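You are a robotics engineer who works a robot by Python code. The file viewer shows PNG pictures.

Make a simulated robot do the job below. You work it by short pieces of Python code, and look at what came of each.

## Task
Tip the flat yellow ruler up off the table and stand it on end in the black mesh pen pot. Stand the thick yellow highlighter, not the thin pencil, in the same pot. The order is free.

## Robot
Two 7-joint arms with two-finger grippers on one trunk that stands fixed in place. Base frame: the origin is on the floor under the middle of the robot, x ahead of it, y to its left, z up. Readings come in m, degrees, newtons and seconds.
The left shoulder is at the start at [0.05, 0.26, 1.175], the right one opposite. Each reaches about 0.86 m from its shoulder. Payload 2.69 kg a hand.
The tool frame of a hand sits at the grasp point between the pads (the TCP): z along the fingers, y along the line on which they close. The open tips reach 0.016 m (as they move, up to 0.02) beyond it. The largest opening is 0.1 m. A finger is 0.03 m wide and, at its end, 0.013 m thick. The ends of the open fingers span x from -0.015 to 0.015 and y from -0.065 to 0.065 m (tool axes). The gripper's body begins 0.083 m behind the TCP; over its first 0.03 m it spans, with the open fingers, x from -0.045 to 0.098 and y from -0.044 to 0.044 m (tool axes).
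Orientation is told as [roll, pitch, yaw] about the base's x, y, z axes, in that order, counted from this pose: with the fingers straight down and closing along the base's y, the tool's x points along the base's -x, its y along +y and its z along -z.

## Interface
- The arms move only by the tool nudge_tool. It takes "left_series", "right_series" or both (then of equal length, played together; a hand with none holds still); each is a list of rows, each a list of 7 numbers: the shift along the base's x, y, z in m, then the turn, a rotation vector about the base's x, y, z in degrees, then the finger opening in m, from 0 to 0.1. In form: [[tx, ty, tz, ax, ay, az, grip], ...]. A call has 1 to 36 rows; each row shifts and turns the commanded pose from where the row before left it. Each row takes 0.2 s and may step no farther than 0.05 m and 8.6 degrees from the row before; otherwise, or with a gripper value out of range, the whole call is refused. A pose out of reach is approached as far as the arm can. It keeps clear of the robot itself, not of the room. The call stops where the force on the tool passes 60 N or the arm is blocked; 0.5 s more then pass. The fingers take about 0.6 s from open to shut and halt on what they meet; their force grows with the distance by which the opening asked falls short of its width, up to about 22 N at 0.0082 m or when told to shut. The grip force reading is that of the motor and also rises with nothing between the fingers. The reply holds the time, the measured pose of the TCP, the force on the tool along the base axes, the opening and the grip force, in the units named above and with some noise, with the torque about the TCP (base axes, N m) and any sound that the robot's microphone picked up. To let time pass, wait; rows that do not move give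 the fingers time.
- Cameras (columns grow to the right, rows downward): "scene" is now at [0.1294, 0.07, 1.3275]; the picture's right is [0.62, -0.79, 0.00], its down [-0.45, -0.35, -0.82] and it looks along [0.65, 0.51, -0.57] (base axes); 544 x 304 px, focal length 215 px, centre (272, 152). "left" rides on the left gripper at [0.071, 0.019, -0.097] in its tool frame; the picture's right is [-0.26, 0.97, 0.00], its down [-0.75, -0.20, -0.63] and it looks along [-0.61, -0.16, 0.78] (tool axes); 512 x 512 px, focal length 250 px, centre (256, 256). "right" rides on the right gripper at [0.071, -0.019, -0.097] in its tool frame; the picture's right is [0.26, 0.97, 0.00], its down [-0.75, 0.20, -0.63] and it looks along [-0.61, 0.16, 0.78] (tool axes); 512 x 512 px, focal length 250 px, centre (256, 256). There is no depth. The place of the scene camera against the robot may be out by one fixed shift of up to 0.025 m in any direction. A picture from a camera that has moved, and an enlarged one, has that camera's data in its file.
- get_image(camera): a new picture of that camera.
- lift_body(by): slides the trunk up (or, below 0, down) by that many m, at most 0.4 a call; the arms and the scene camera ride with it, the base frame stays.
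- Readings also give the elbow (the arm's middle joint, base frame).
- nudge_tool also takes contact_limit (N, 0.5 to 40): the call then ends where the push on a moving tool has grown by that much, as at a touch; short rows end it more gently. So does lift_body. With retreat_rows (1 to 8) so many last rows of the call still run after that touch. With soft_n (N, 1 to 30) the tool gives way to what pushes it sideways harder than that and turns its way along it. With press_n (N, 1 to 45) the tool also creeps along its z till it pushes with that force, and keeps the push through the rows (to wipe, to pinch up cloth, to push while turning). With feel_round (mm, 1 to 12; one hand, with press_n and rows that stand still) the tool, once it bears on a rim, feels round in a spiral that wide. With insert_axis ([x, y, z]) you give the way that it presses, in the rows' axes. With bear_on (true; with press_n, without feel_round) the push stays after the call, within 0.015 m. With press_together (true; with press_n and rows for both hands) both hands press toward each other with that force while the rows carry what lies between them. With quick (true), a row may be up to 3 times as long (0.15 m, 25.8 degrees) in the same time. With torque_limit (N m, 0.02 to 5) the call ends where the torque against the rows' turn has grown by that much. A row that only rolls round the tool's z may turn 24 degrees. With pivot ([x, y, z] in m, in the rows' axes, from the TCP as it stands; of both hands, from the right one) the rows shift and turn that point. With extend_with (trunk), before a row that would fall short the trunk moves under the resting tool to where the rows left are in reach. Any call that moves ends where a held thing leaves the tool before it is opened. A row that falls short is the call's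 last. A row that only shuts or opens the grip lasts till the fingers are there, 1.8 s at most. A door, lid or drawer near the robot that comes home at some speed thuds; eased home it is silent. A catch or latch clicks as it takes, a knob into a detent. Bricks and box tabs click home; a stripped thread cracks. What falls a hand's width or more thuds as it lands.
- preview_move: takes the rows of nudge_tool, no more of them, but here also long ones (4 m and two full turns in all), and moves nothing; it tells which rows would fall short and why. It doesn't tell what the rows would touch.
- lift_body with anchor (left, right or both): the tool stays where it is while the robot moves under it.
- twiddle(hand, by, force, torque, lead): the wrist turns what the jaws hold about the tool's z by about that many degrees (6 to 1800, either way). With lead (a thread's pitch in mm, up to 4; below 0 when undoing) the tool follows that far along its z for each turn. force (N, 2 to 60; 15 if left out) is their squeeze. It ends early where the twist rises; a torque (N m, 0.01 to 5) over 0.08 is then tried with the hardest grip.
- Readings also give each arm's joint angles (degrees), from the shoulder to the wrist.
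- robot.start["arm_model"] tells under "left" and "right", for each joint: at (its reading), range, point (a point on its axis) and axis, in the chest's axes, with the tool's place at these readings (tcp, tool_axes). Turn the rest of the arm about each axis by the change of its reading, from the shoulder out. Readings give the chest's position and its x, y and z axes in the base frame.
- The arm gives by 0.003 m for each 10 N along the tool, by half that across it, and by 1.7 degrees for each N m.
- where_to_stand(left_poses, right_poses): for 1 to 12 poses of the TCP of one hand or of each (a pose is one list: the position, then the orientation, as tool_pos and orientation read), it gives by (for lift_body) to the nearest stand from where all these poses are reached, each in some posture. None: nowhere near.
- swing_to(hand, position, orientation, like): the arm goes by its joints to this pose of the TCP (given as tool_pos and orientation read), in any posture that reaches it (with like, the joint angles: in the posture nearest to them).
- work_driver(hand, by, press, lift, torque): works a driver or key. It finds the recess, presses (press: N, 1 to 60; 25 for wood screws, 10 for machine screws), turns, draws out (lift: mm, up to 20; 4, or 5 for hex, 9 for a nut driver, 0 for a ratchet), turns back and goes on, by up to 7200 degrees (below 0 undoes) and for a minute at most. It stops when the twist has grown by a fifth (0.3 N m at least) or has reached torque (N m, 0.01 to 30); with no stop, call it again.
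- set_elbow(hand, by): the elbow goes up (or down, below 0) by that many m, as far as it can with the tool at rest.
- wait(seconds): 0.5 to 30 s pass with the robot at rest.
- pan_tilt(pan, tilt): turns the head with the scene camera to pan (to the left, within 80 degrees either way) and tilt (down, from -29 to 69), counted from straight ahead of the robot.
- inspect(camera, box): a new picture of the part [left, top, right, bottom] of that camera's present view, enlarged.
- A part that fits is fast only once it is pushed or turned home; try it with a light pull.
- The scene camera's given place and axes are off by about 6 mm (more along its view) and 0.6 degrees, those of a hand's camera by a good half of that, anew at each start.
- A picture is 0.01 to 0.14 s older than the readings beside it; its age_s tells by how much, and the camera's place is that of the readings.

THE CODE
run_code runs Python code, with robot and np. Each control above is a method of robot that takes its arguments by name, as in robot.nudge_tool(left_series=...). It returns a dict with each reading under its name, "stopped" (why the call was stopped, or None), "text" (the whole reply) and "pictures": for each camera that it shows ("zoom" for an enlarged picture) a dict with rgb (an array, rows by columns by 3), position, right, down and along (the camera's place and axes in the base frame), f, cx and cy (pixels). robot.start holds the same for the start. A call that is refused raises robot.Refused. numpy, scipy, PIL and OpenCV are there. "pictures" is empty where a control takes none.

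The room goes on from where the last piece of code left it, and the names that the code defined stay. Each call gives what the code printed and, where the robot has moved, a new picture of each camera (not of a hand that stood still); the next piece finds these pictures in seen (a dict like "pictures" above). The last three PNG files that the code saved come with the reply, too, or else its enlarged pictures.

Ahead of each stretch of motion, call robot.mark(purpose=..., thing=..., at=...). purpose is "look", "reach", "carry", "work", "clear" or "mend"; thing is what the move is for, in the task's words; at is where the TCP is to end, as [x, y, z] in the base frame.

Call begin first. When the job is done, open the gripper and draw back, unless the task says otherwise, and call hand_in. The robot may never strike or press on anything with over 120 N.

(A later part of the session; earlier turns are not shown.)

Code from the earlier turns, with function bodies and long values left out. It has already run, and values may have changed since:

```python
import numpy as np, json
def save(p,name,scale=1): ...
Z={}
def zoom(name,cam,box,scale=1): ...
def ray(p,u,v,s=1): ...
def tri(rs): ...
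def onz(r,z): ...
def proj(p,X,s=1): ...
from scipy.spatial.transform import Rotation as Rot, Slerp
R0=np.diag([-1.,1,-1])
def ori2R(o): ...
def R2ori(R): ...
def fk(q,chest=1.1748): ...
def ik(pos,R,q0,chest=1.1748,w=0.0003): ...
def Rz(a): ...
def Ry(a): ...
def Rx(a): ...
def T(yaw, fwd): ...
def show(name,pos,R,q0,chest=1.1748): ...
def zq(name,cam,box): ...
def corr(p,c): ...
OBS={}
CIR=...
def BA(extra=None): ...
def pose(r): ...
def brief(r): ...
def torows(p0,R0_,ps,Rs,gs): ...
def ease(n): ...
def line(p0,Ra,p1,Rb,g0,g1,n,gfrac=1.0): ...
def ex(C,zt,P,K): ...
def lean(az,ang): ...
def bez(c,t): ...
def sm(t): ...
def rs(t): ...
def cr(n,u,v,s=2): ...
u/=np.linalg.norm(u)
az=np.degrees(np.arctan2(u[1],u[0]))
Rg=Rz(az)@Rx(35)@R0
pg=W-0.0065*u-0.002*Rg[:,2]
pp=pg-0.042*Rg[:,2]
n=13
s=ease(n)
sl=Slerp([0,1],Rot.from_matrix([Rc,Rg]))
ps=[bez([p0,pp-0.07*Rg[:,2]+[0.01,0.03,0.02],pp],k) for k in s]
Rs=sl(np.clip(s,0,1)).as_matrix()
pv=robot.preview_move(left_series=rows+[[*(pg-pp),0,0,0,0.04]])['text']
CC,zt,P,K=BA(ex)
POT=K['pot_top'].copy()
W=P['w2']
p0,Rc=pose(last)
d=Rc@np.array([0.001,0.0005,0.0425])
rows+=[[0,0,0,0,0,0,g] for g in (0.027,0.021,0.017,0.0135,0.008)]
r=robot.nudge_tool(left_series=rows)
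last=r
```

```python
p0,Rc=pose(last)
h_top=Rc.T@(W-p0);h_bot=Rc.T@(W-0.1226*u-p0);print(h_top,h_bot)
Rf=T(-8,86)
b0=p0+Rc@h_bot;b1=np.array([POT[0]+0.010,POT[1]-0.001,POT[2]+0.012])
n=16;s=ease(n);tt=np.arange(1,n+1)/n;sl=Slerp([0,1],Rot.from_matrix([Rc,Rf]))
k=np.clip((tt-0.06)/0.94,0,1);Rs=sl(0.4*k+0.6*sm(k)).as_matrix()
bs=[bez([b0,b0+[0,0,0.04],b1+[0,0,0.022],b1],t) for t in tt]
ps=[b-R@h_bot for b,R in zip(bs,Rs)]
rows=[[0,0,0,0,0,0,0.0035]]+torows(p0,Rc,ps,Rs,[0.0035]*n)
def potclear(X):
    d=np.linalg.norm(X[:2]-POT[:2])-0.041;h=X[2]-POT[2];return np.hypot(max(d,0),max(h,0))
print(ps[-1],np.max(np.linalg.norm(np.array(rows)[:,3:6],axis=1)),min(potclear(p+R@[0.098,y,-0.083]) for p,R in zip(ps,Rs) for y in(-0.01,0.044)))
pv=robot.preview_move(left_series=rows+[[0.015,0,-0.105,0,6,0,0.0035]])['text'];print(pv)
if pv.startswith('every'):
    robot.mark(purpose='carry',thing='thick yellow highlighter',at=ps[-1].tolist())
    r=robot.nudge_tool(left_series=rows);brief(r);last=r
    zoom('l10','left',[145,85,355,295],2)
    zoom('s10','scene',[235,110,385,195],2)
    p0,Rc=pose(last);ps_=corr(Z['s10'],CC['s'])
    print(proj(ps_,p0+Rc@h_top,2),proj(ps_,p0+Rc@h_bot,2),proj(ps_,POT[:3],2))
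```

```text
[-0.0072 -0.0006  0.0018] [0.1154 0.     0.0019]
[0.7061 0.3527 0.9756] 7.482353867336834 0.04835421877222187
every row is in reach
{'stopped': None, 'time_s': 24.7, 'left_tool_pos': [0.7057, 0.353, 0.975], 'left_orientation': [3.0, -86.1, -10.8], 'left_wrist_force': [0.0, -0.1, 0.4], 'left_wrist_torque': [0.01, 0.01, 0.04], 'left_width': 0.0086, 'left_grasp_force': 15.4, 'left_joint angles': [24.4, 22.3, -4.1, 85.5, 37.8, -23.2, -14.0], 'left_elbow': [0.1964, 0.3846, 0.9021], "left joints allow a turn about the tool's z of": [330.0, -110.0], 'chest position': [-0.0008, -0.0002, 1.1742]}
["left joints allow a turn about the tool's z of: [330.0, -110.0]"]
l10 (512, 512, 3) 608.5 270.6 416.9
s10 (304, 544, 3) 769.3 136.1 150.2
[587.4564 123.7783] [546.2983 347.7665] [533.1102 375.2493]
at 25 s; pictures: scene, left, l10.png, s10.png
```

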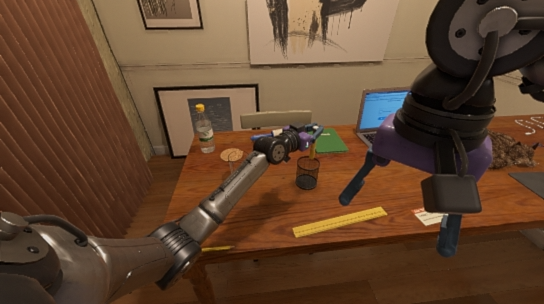

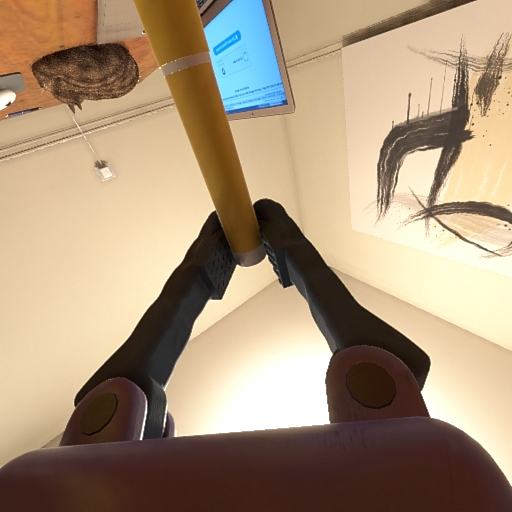

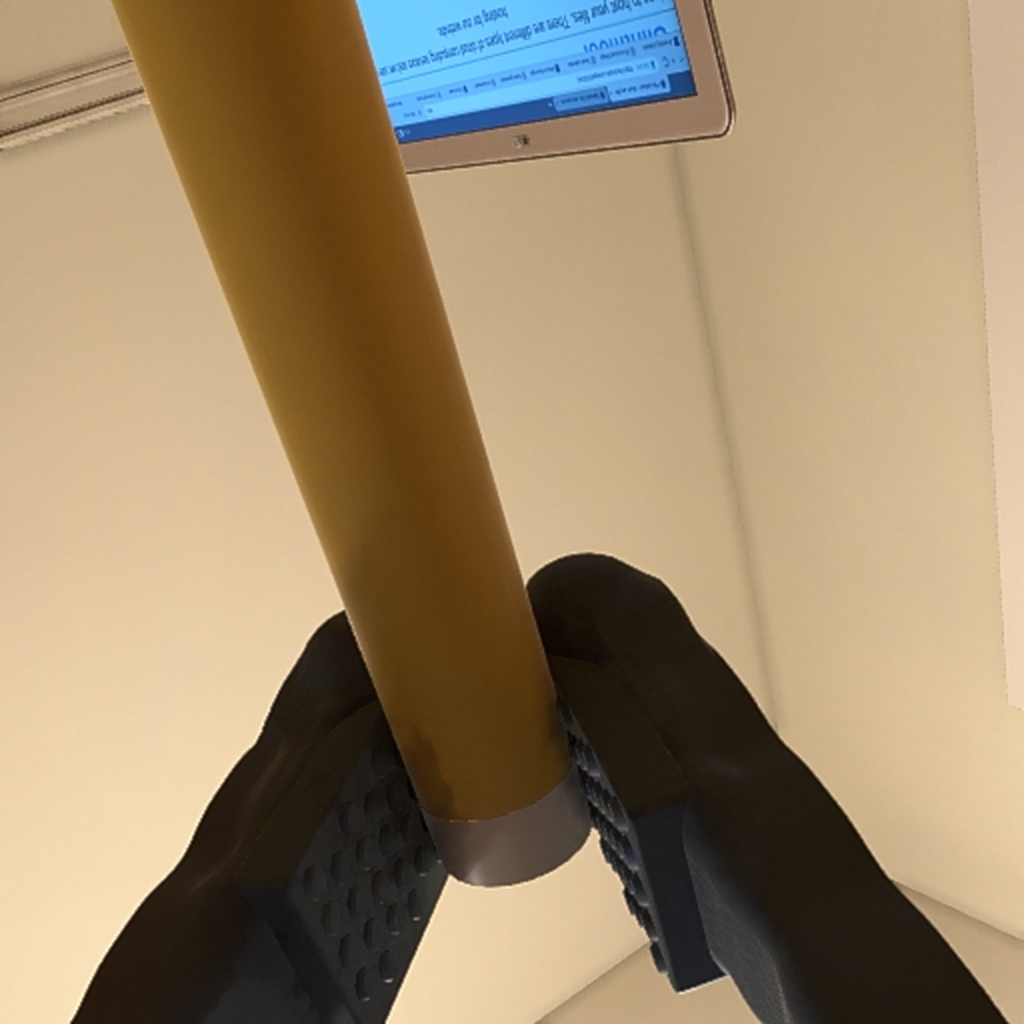

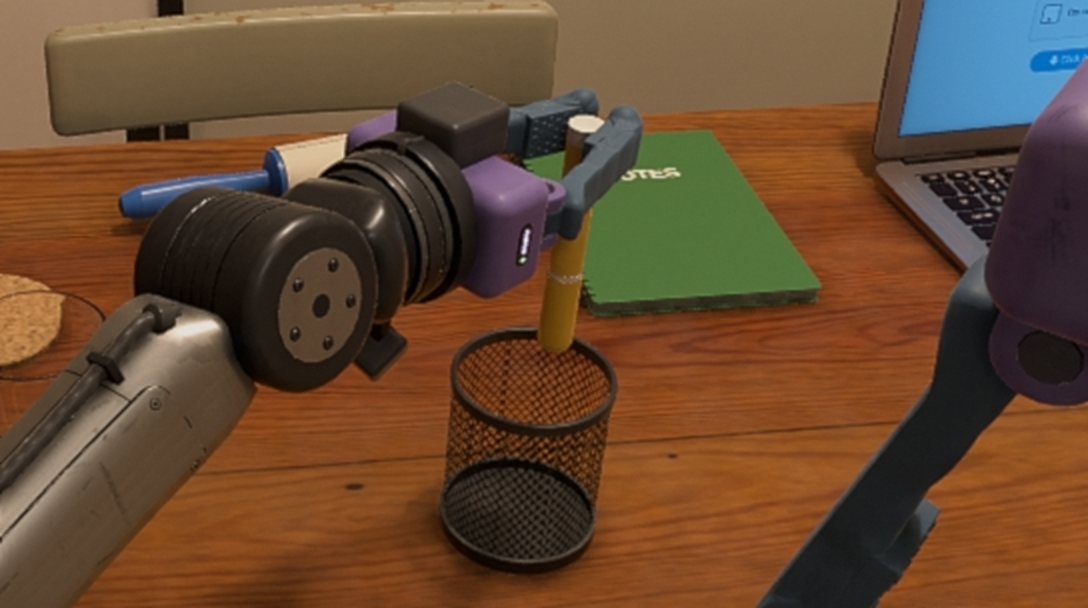

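```python
h_bot=np.array([0.1152,0,0.008])
Rf=T(-8,78);e=np.array([np.cos(np.radians(-8)),np.sin(np.radians(-8)),0])
pf=np.array([POT[0],POT[1],0.760])+0.0125*e-Rf@h_bot;print(pf)
robot.mark(purpose='carry',thing='thick yellow highlighter',at=(pf-[0,0,0.005]).tolist())
r=robot.nudge_tool(left_series=line(p0,Rc,pf,Rf,0.0035,0.0035,9));brief(r)
if r['stopped'] is None:
    dz=r['left_tool_pos'][2]-0.8685
    r=robot.nudge_tool(left_series=[[0,0,-dz/4,0,0,0,0.0035]]*4,contact_limit=2);brief(r)
last=r
zoom('s11','scene',[262,140,353,191],2)
zoom('r11','right',[285,270,371,356],2)
```

```text
[0.7184 0.3507 0.8743]
{'stopped': None, 'time_s': 26.9, 'left_tool_pos': [0.7196, 0.3504, 0.8745], 'left_orientation': [-0.5, -78.3, -7.5], 'left_wrist_force': [0.2, 0.3, 0.5], 'left_wrist_torque': [0.02, 0.0, -0.03], 'left_width': 0.0086, 'left_grasp_force': 15.4, 'left_joint angles': [25.7, 23.0, -11.3, 71.9, 42.5, -17.3, -17.1], 'left_elbow': [0.2011, 0.3853, 0.9062], "left joints allow a turn about the tool's z of": [330.0, -130.0], 'chest position': [-0.0007, -0.0002, 1.1742]}
["left joints allow a turn about the tool's z of: [330.0, -130.0]"]
{'stopped': None, 'time_s': 28.0, 'left_tool_pos': [0.7205, 0.3504, 0.87], 'left_orientation': [-0.5, -78.1, -7.5], 'left_wrist_force': [-0.3, -1.3, 1.4], 'left_wrist_torque': [-0.01, 0.0, 0.02], 'left_width': 0.0086, 'left_grasp_force': 15.6, 'left_joint angles': [26.0, 23.3, -12.2, 70.8, 43.5, -16.2, -17.6], 'left_elbow': [0.2002, 0.3866, 0.9077], "left joints allow a turn about the tool's z of": [340.0, -140.0], 'chest position': [-0.0008, -0.0002, 1.1742]}
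["left joints allow a turn about the tool's z of: [340.0, -140.0]"]
s11 (304, 544, 3) 1282.1 60.4 71.5
r11 (512, 512, 3) 1485.9 -172.7 -83.3
at 28 s; pictures: scene, left, s11.png, r11.png
```

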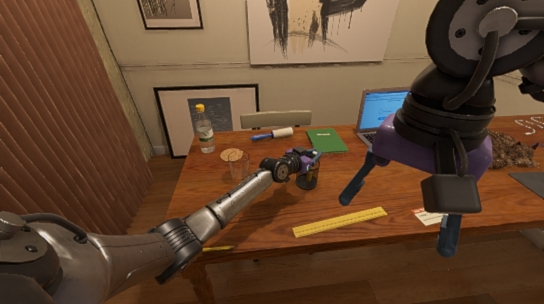

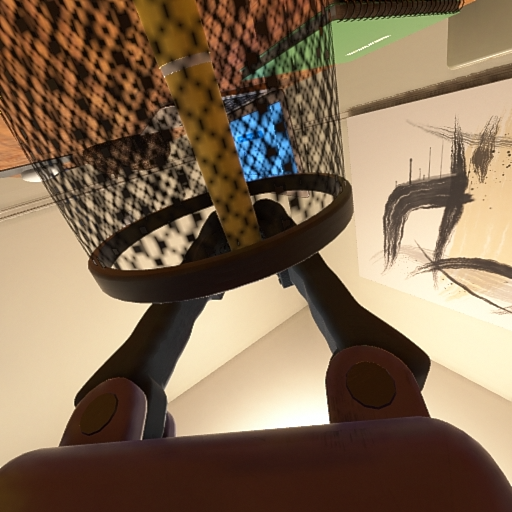

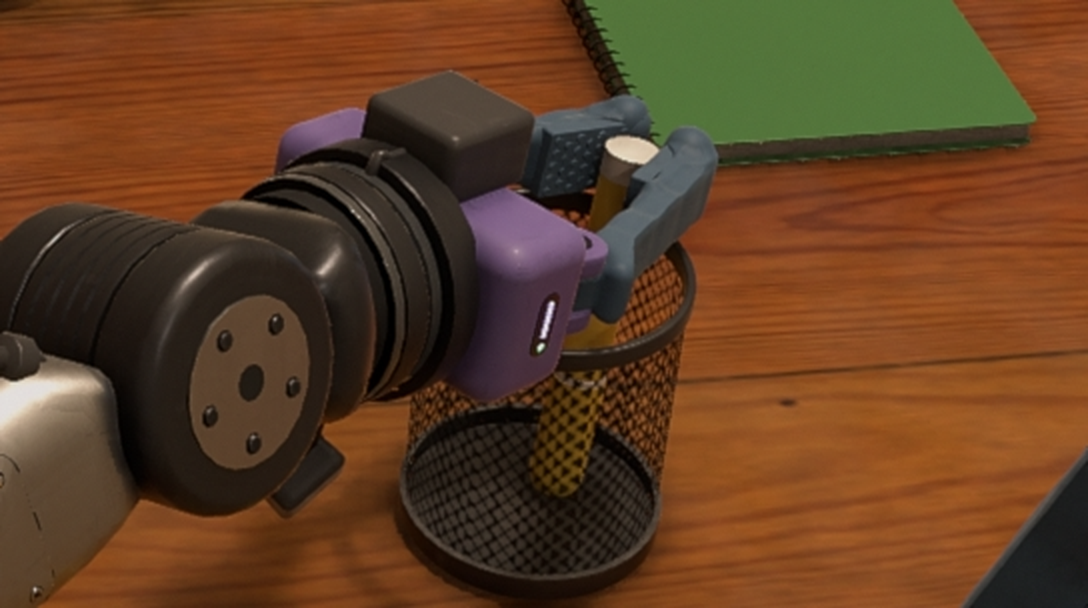

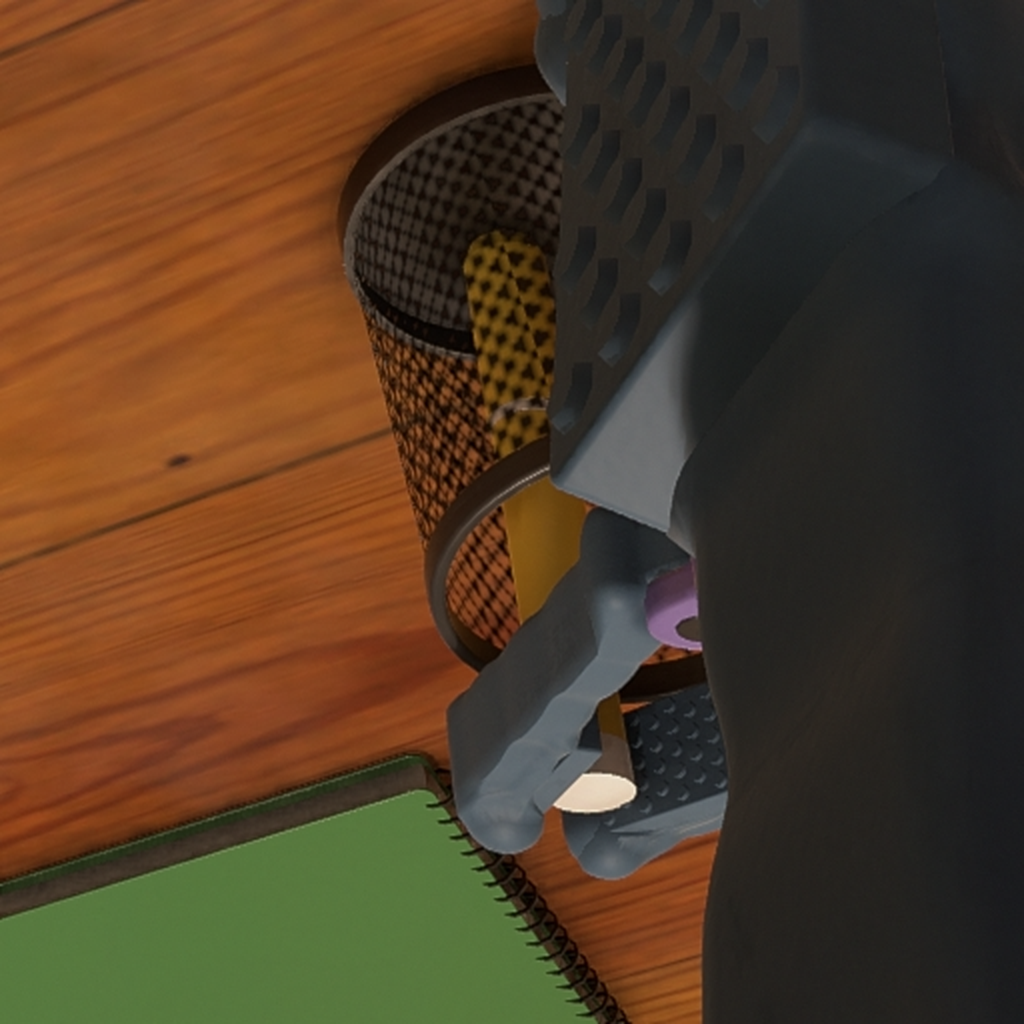

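```python
p0,Rc=pose(last)
pu=p0+np.array([-0.012,-0.002,0.045])
robot.mark(purpose='clear',thing='thick yellow highlighter',at=pu.tolist())
rows=[[0,0,0,0,0,0,0.013],[0,0,0,0,0,0,0.02],[0,0,0,0,0,0,0.035]]+line(p0,Rc,pu,T(-9,76),0.04,0.05,4)
r=robot.nudge_tool(left_series=rows);brief(r);last=r
zoom('s12','scene',[262,140,353,191],2)
zoom('r12','right',[285,270,371,356],2)
import cv2
def reg(a,b,box):
    x0,y0,x1,y1=box
    A=cv2.cvtColor(Z[a]['rgb'],cv2.COLOR_RGB2GRAY).astype(np.float32)[y0:y1,x0:x1];B=cv2.cvtColor(Z[b]['rgb'],cv2.COLOR_RGB2GRAY).astype(np.float32)[y0:y1,x0:x1]
    cc,w=cv2.findTransformECC(A,B,np.eye(2,3,dtype=np.float32),cv2.MOTION_TRANSLATION,(3,200,1e-6),None,3);return round(cc,3),w[:,2]
for nm,b in (('text',(212,212,250,305)),('pad',(160,360,210,440)),('end',(238,405,295,440))):
    try: print(nm,reg('l4_hl','l5_hl',b))
    except Exception as E: print(nm,'fail')
```

```text
{'stopped': None, 'time_s': 30.6, 'left_tool_pos': [0.7068, 0.3489, 0.9136], 'left_orientation': [0.8, -75.8, -10.1], 'left_wrist_force': [-0.3, -0.4, -0.6], 'left_wrist_torque': [-0.03, -0.01, 0.02], 'left_width': 0.0501, 'left_grasp_force': 0.0, 'left_joint angles': [24.8, 22.6, -6.4, 80.7, 37.8, -28.7, -14.2], 'left_elbow': [0.1941, 0.3845, 0.9053], "left joints allow a turn about the tool's z of": [330.0, -110.0], 'chest position': [-0.0008, -0.0002, 1.1743]}
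["left joints allow a turn about the tool's z of: [330.0, -110.0]"]
s12 (304, 544, 3) 1282.1 60.4 71.5
r12 (512, 512, 3) 1485.9 -172.7 -83.3
text (0.976, array([ 0.0179, -0.1196], dtype=float32))
pad (0.857, array([ 0.1423, -0.0029], dtype=float32))
end (0.848, array([-1.4291, -0.0171], dtype=float32))
at 31 s; pictures: scene, left, s12.png, r12.png
```

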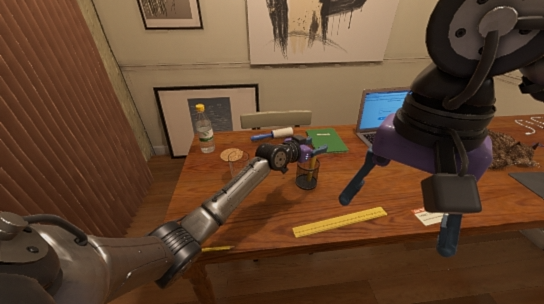

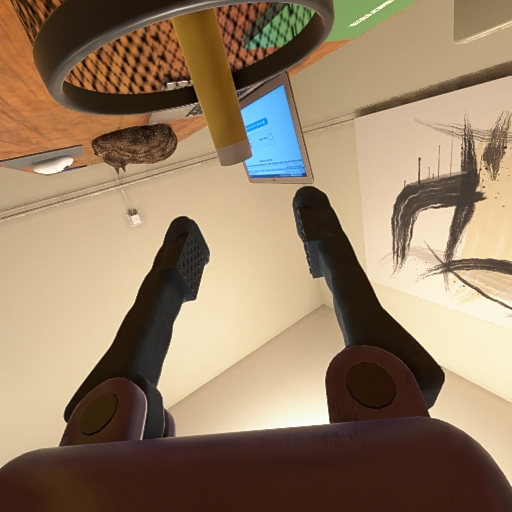

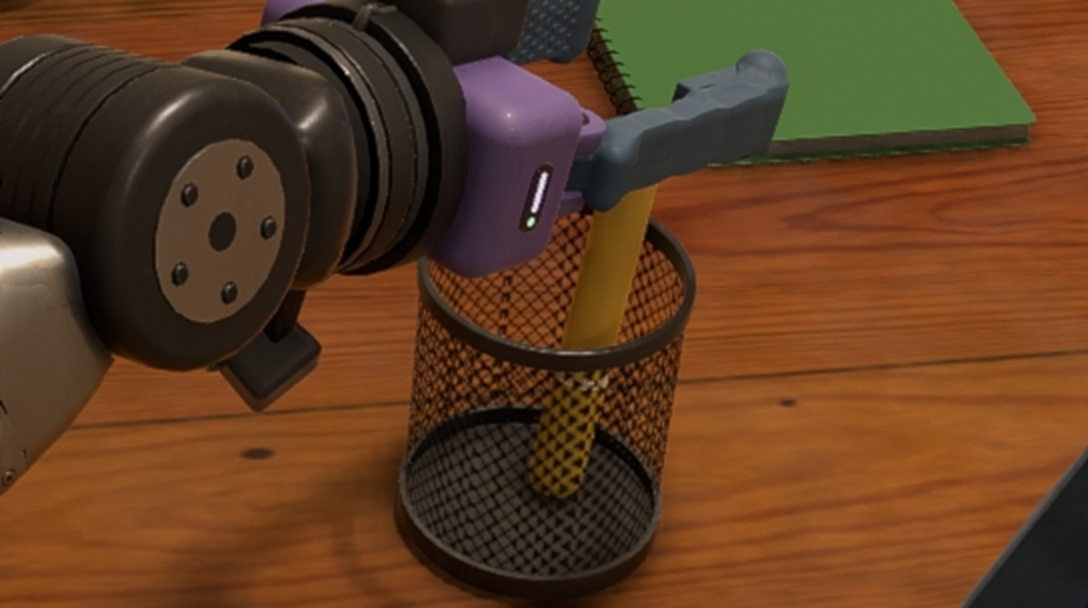

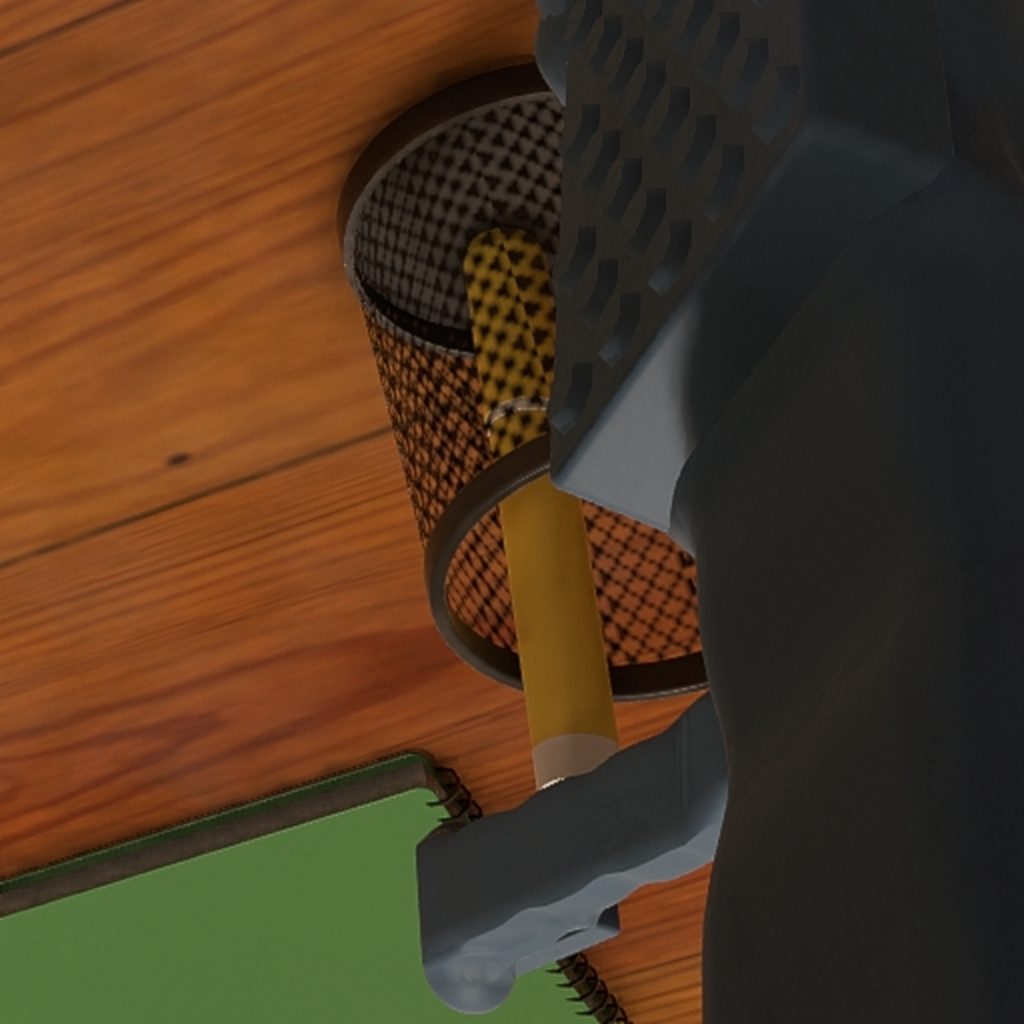

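```python
E300=(P['near300']+P['far300'])/2;E0=(P['near0']+P['far0'])/2
ur=E0-E300;ur[2]=0;Lr=np.linalg.norm(ur);ur/=Lr;azr=np.degrees(np.arctan2(ur[1],ur[0]));nr=np.array([-ur[1],ur[0],0])
print(E300,E0,Lr,azr,np.linalg.norm(P['near300']-P['far300']))
G=E300+0.178*ur;Rr=T(azr,0)
pp=np.array([G[0],G[1],0.792])
p0,Rc=pose(last)
n=16;s=ease(n);tt=np.arange(1,n+1)/n;sl=Slerp([0,1],Rot.from_matrix([Rc,Rr]))
k=np.clip(tt/0.88,0,1);Rs=sl(0.4*k+0.6*sm(k)).as_matrix()
ps=[bez([p0,p0+[-0.02,-0.05,0.05],pp+[0,0,0.14],pp],k) for k in s]
rows=torows(p0,Rc,ps,Rs,[0.05]*n)
print(np.max(np.linalg.norm(np.array(rows)[:,3:6],axis=1)),min(potclear(p+R@X) for p,R in zip(ps,Rs) for X in([0.098,0.044,-0.083],[0.098,-0.01,-0.083],[0.015,0.04,0.02],[0.015,-0.04,0.02])))
pv=robot.preview_move(left_series=rows+[[0,0,-0.025,0,0,0,0.05]])['text'];print(pv)
if pv.startswith('every'):
    robot.mark(purpose='reach',thing='flat yellow ruler',at=[G[0],G[1],0.77])
    r=robot.nudge_tool(left_series=rows);brief(r);last=r
    zoom('l13','left',[120,0,380,260],2)
    zoom('s13','scene',[280,150,440,240],2)
    zoom('r13','right',[205,180,355,330],2)
```

```text
[0.4801 0.2685 0.7537] [0.7337 0.0849 0.7538] 0.3131338007845611 -35.90672075455946 0.03371276884969722
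7.320827498939427 0.04998928338453098
every row is in reach
{'stopped': None, 'time_s': 34.3, 'left_tool_pos': [0.625, 0.1633, 0.7918], 'left_orientation': [0.1, -0.1, -35.8], 'left_wrist_force': [0.0, -0.1, 0.0], 'left_wrist_torque': [0.01, 0.01, -0.01], 'left_width': 0.0501, 'left_grasp_force': 0.0, 'left_joint angles': [53.5, 5.0, -36.1, 48.5, 31.1, -93.9, -13.2], 'left_elbow': [0.3264, 0.2771, 0.9903], "left joints allow a turn about the tool's z of": [170.0, -210.0], 'chest position': [-0.0008, -0.0002, 1.1742]}
["left joints allow a turn about the tool's z of: [170.0, -210.0]"]
l13 (512, 512, 3) 491.5 267.8 504.1
s13 (304, 544, 3) 726.5 -25.2 6.8
r13 (512, 512, 3) 851.9 174.1 259.4
at 34 s; pictures: scene, left, l13.png, s13.png, r13.png
```

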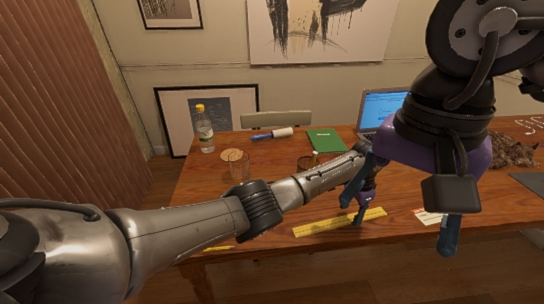

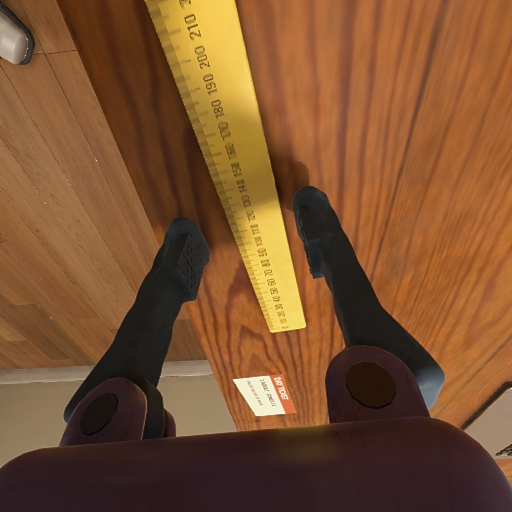

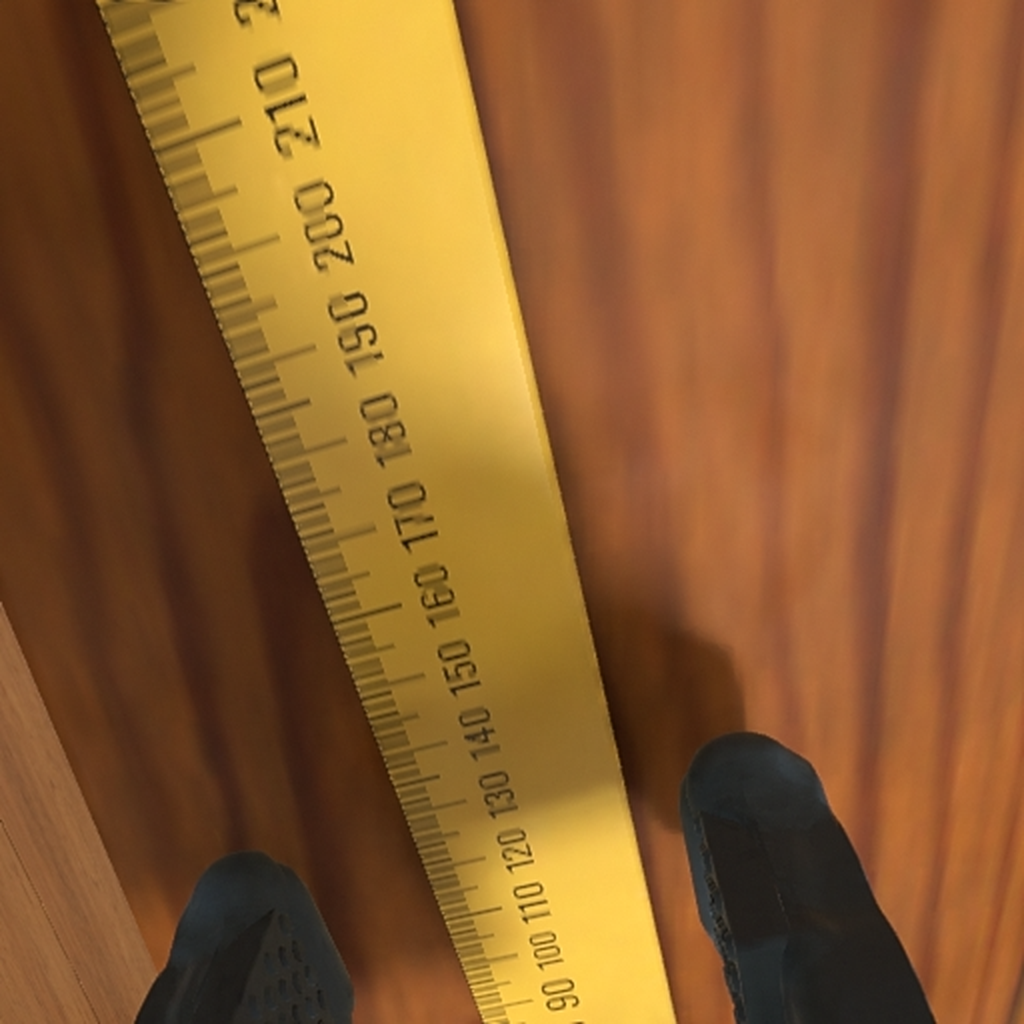

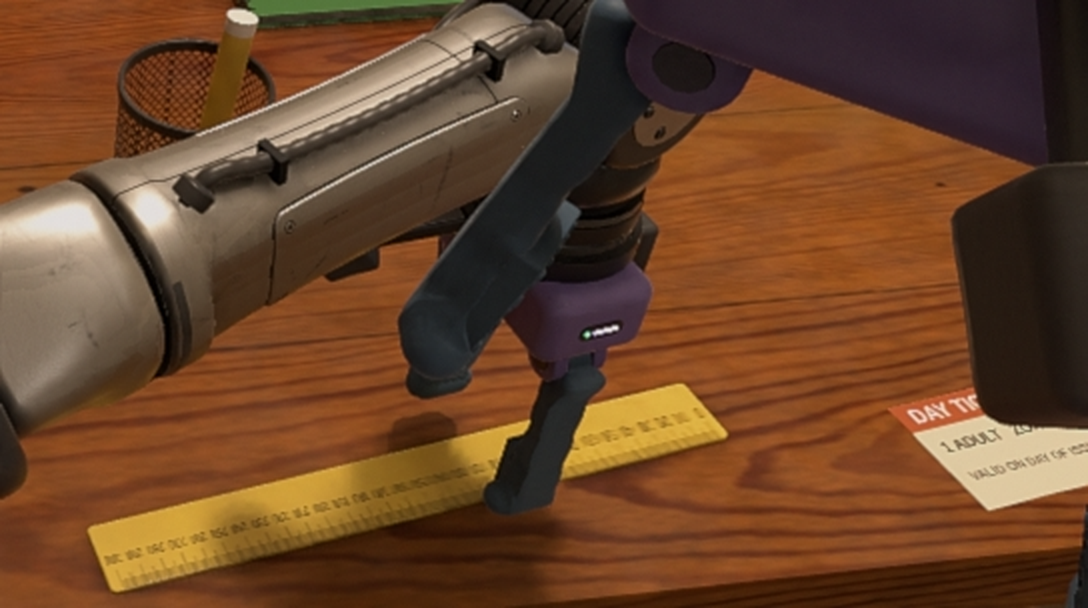

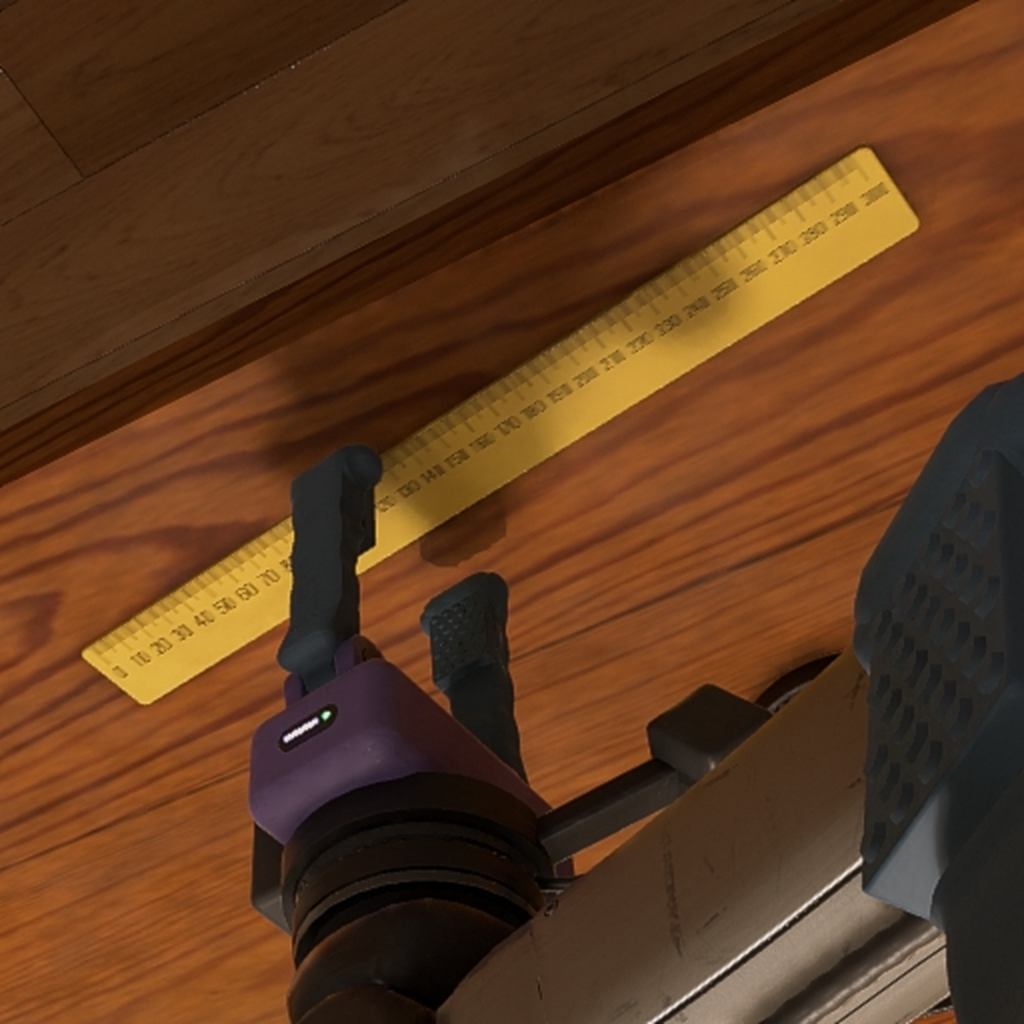

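```python
Z['l13f']=seen['left']
p0,Rc=pose(last)
for nm,a in {'n1':('l13',97,0),'n2':('l13',483,1023),'f1':('l13',455,0),'f2':('l13',676,1023),'n0':('l13f',270.5,333,1),'f0':('l13f',306.5,327,1),'t210':('l13',241,121),'t130':('l13',467,801)}.items():
    print(nm,Rc.T@(onz(cr(*a),0.7535)-p0))
```

```text
n1 [ 0.0959 -0.0164  0.0381]
n2 [-0.0402 -0.0172  0.0383]
f1 [0.0869 0.0177 0.0382]
f2 [-0.0491  0.017   0.0384]
n0 [-0.1343 -0.0175  0.0385]
f0 [-0.1333  0.0169  0.0386]
t210 [ 0.0841 -0.0065  0.0381]
t130 [ 0.0035 -0.0068  0.0383]
at 34 s; pictures: none, as the robot has not moved
```

```python
robot.mark(purpose='reach',thing='flat yellow ruler',at=[0.625,0.1633,0.77])
rows=[[0,0,-0.005,0,0,-0.1,0.046],[0,0,-0.005,0,0,-0.1,0.042],[0,0,-0.005,0,0,-0.1,0.042],[0,0,-0.003,0,0,0,0.042]]+[[0,0,-0.001,0,0,0,0.042]]*10
r=robot.nudge_tool(left_series=rows,contact_limit=3);brief(r);last=r
zoom('l14','left',[155,130,335,310],2)
zoom('r14','right',[225,205,311,291],2)
```

```text
{'stopped': "stopped in row 11 (left hand): the force on the tool changed by as much as was asked; the commanded pose now lies on the row's line, as far along as the tool got", 'time_s': 37.0, 'left_tool_pos': [0.6245, 0.1625, 0.7701], 'left_orientation': [0.1, -0.1, -36.3], 'left_wrist_force': [-0.6, -0.3, 0.1], 'left_wrist_torque': [-0.06, 0.02, 0.0], 'left_width': 0.0415, 'left_grasp_force': 0.7, 'left_joint angles': [52.9, 4.2, -36.5, 45.2, 30.6, -90.5, -14.5], 'left_elbow': [0.3236, 0.2736, 0.9881], "left joints allow a turn about the tool's z of": [160.0, -200.0], 'chest position': [-0.0009, -0.0002, 1.1742]}
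["left joints allow a turn about the tool's z of: [160.0, -200.0]", "stopped in row 11 (left hand): the force on the tool changed by as much as was asked; the commanded pose now lies on the row's line, as far along as the tool got"]
l14 (512, 512, 3) 709.9 287.3 358.4
r14 (512, 512, 3) 1485.9 184.6 303.6
at 37 s; pictures: scene, left, l14.png, r14.png
```

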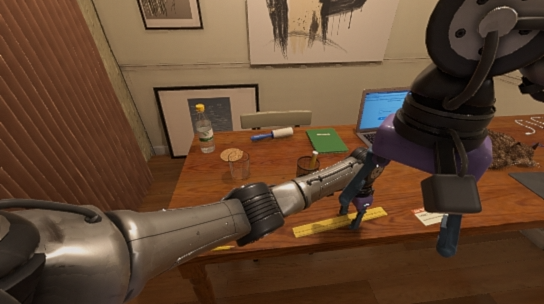

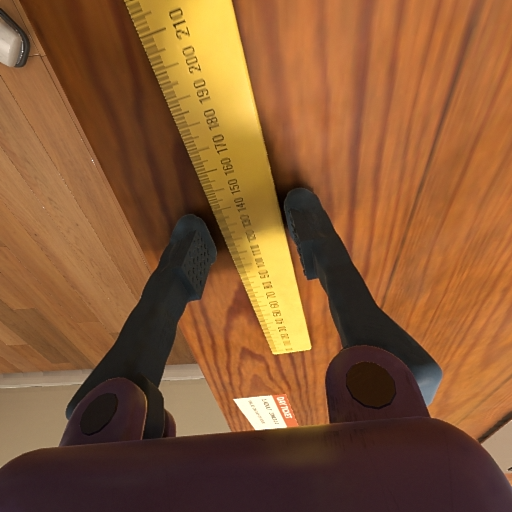

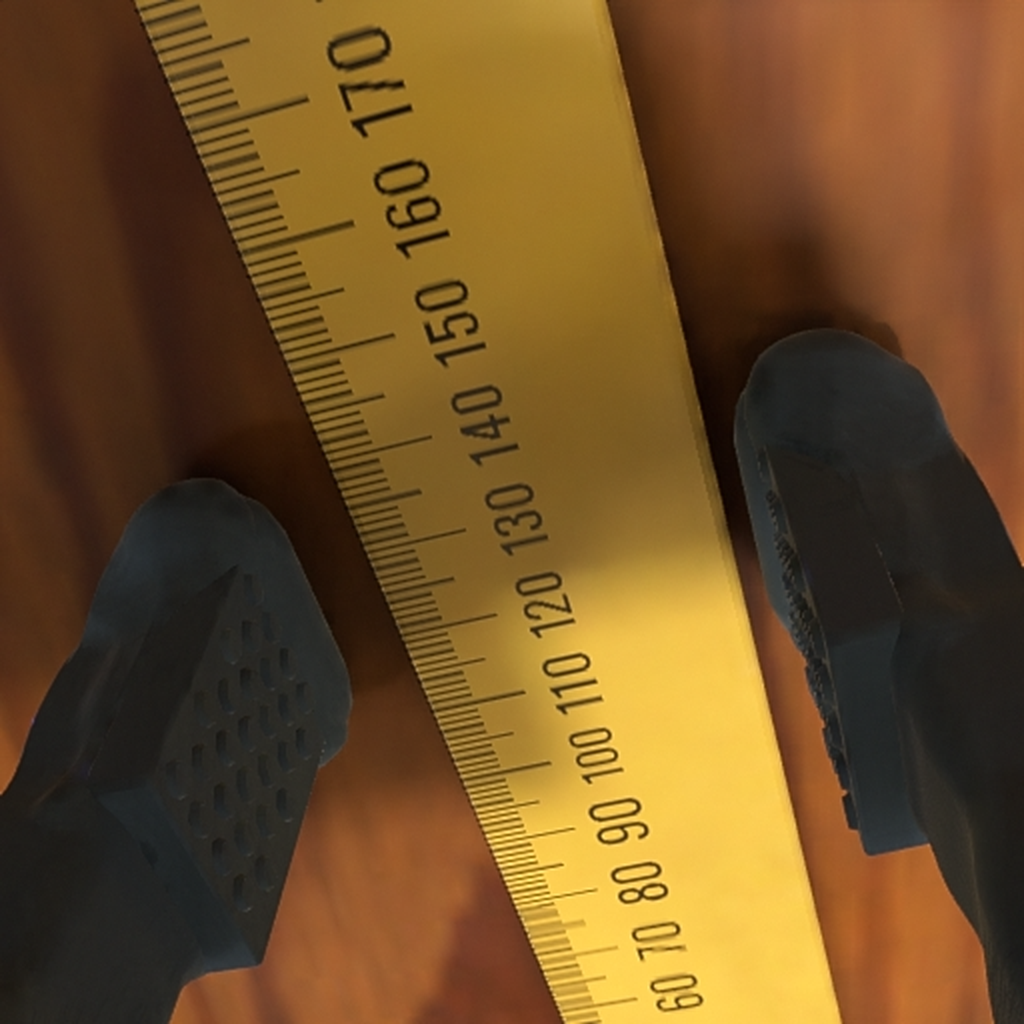

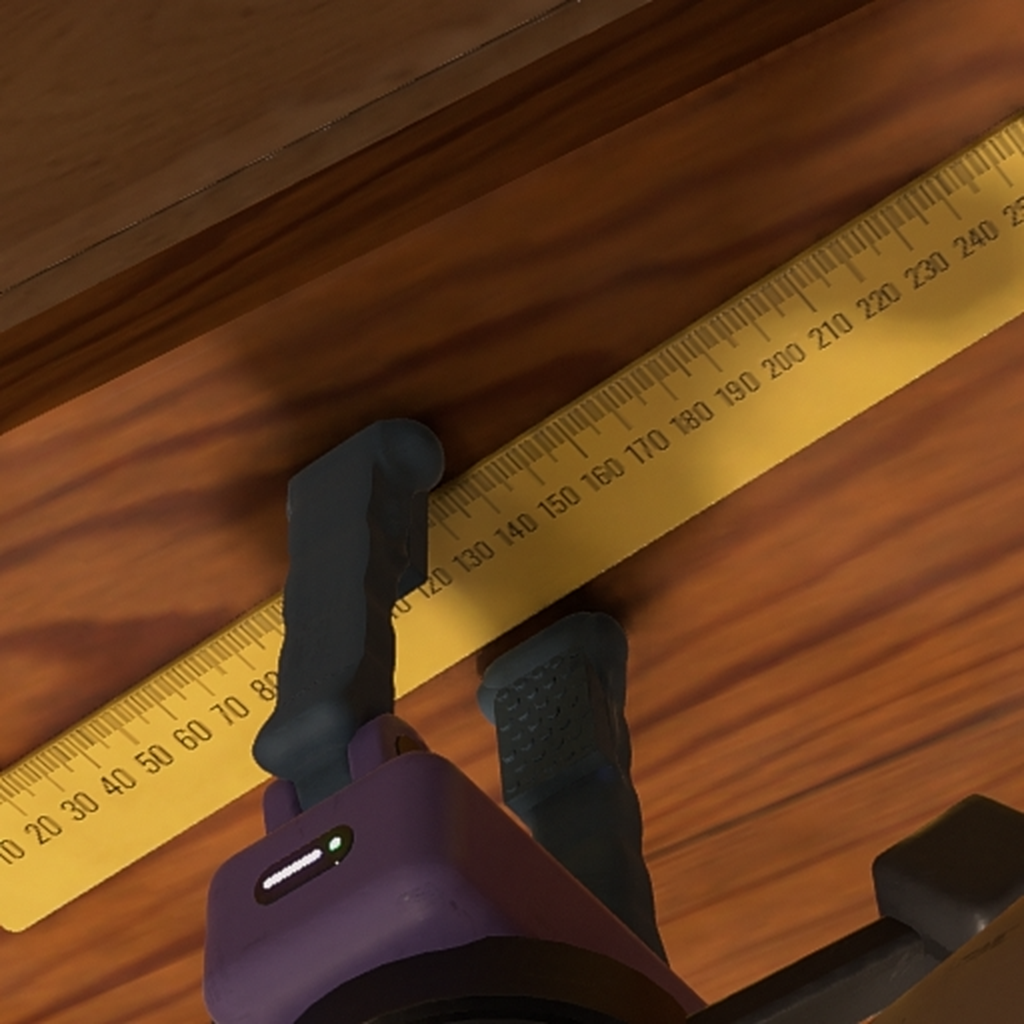

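```python
rows=[[0.0003,0.0004,-0.0005,0,0,0,0.036],[0,0,-0.0006,0,0,0,0.032],[0,0,0,0,0,0,0.028]]
r=robot.nudge_tool(left_series=rows);brief(r);last=r
zoom('l15','left',[155,130,335,310],2)
zoom('r15','right',[225,205,311,291],2)
```

```text
{'stopped': None, 'time_s': 38.1, 'left_tool_pos': [0.6254, 0.1636, 0.7704], 'left_orientation': [0.1, -0.2, -36.3], 'left_wrist_force': [-1.1, -0.8, 4.3], 'left_wrist_torque': [-0.04, -0.04, 0.02], 'left_width': 0.0279, 'left_grasp_force': 0.2, 'left_joint angles': [53.1, 4.1, -36.4, 44.8, 30.7, -90.4, -14.7], 'left_elbow': [0.323, 0.2722, 0.9879], "left joints allow a turn about the tool's z of": [160.0, -200.0], 'chest position': [-0.0013, -0.0003, 1.1743]}
["left joints allow a turn about the tool's z of: [160.0, -200.0]"]
l15 (512, 512, 3) 709.9 287.3 358.4
r15 (512, 512, 3) 1485.9 184.6 303.6
at 38 s; pictures: scene, left, l15.png, r15.png
```

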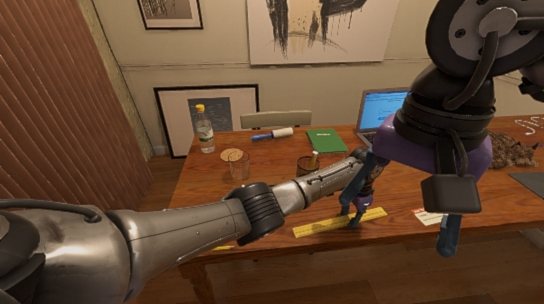

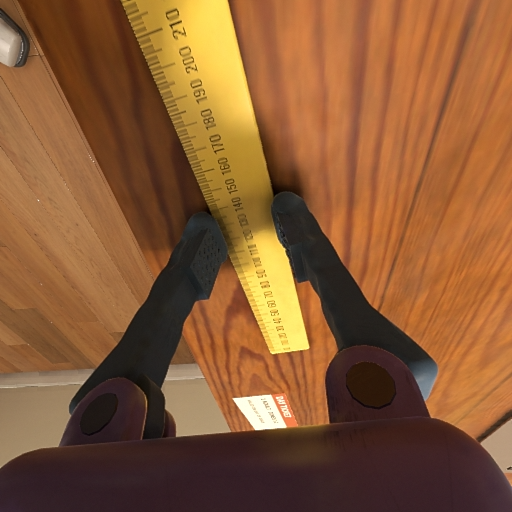

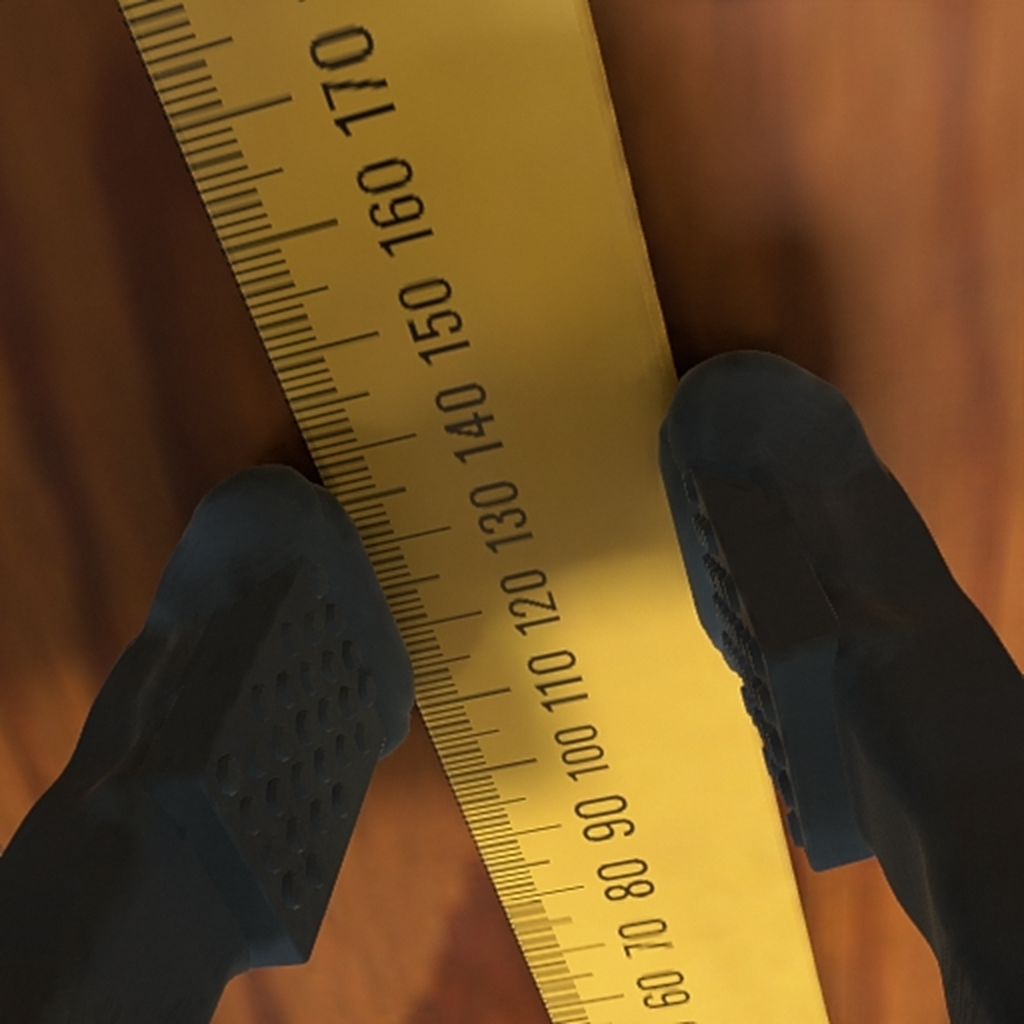

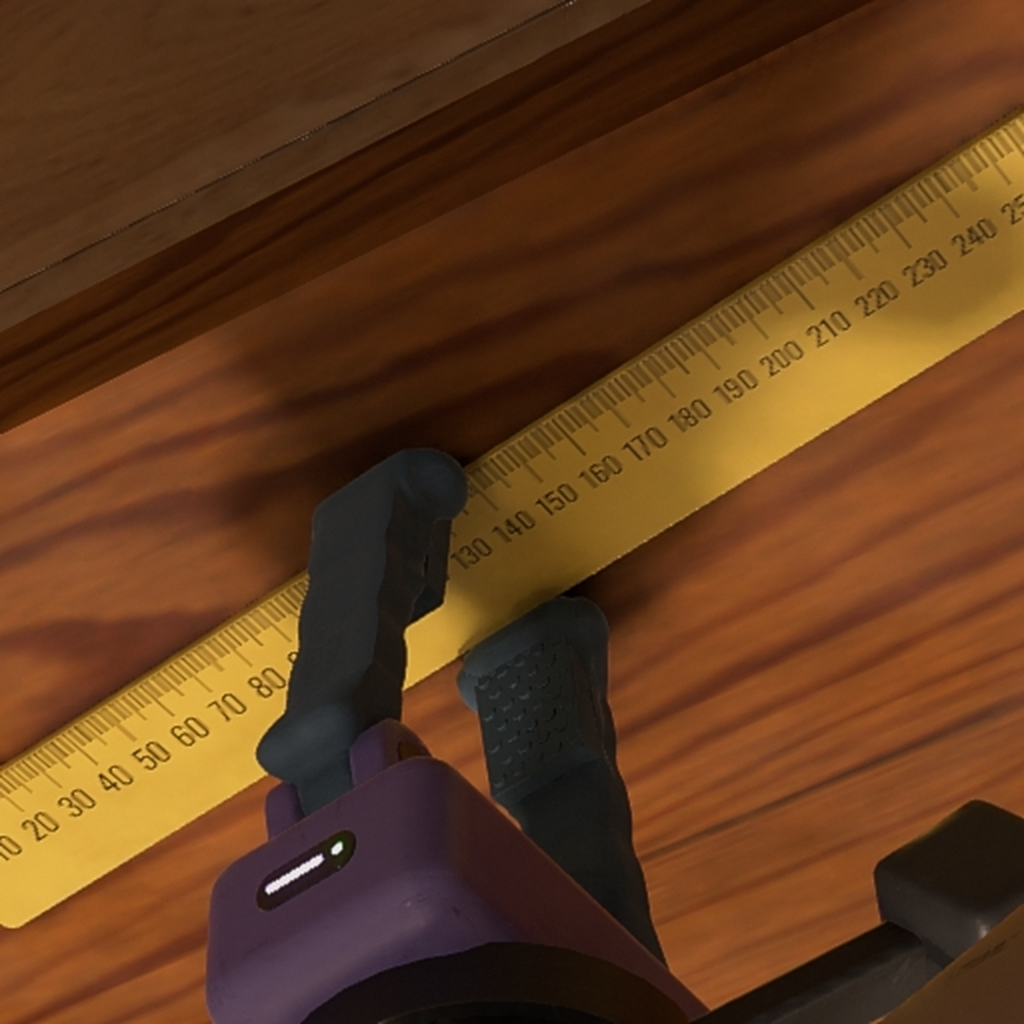

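```python
r=robot.nudge_tool(left_series=[[0,0,-0.0004,0,0,0,0.0235]]);brief(r);last=r
zoom('l16','left',[155,130,335,310],2)
zoom('r16','right',[225,205,311,291],2)
zoom('s16','scene',[310,190,401,241],2)
```

```text
{'stopped': None, 'time_s': 38.7, 'left_tool_pos': [0.6253, 0.1639, 0.7708], 'left_orientation': [0.1, -0.3, -36.3], 'left_wrist_force': [0.2, -0.4, 5.9], 'left_wrist_torque': [-0.01, -0.02, -0.05], 'left_width': 0.024, 'left_grasp_force': 1.1, 'left_joint angles': [53.1, 4.2, -36.4, 45.0, 30.7, -90.5, -14.7], 'left_elbow': [0.3258, 0.2725, 0.9887], "left joints allow a turn about the tool's z of": [160.0, -200.0], 'chest position': [-0.0013, -0.0004, 1.1742]}
["left joints allow a turn about the tool's z of: [160.0, -200.0]"]
l16 (512, 512, 3) 709.9 287.3 358.4
r16 (512, 512, 3) 1485.9 184.6 303.6
s16 (304, 544, 3) 1282.1 -225.7 -226.5
at 39 s; pictures: scene, left, l16.png, r16.png, s16.png
```

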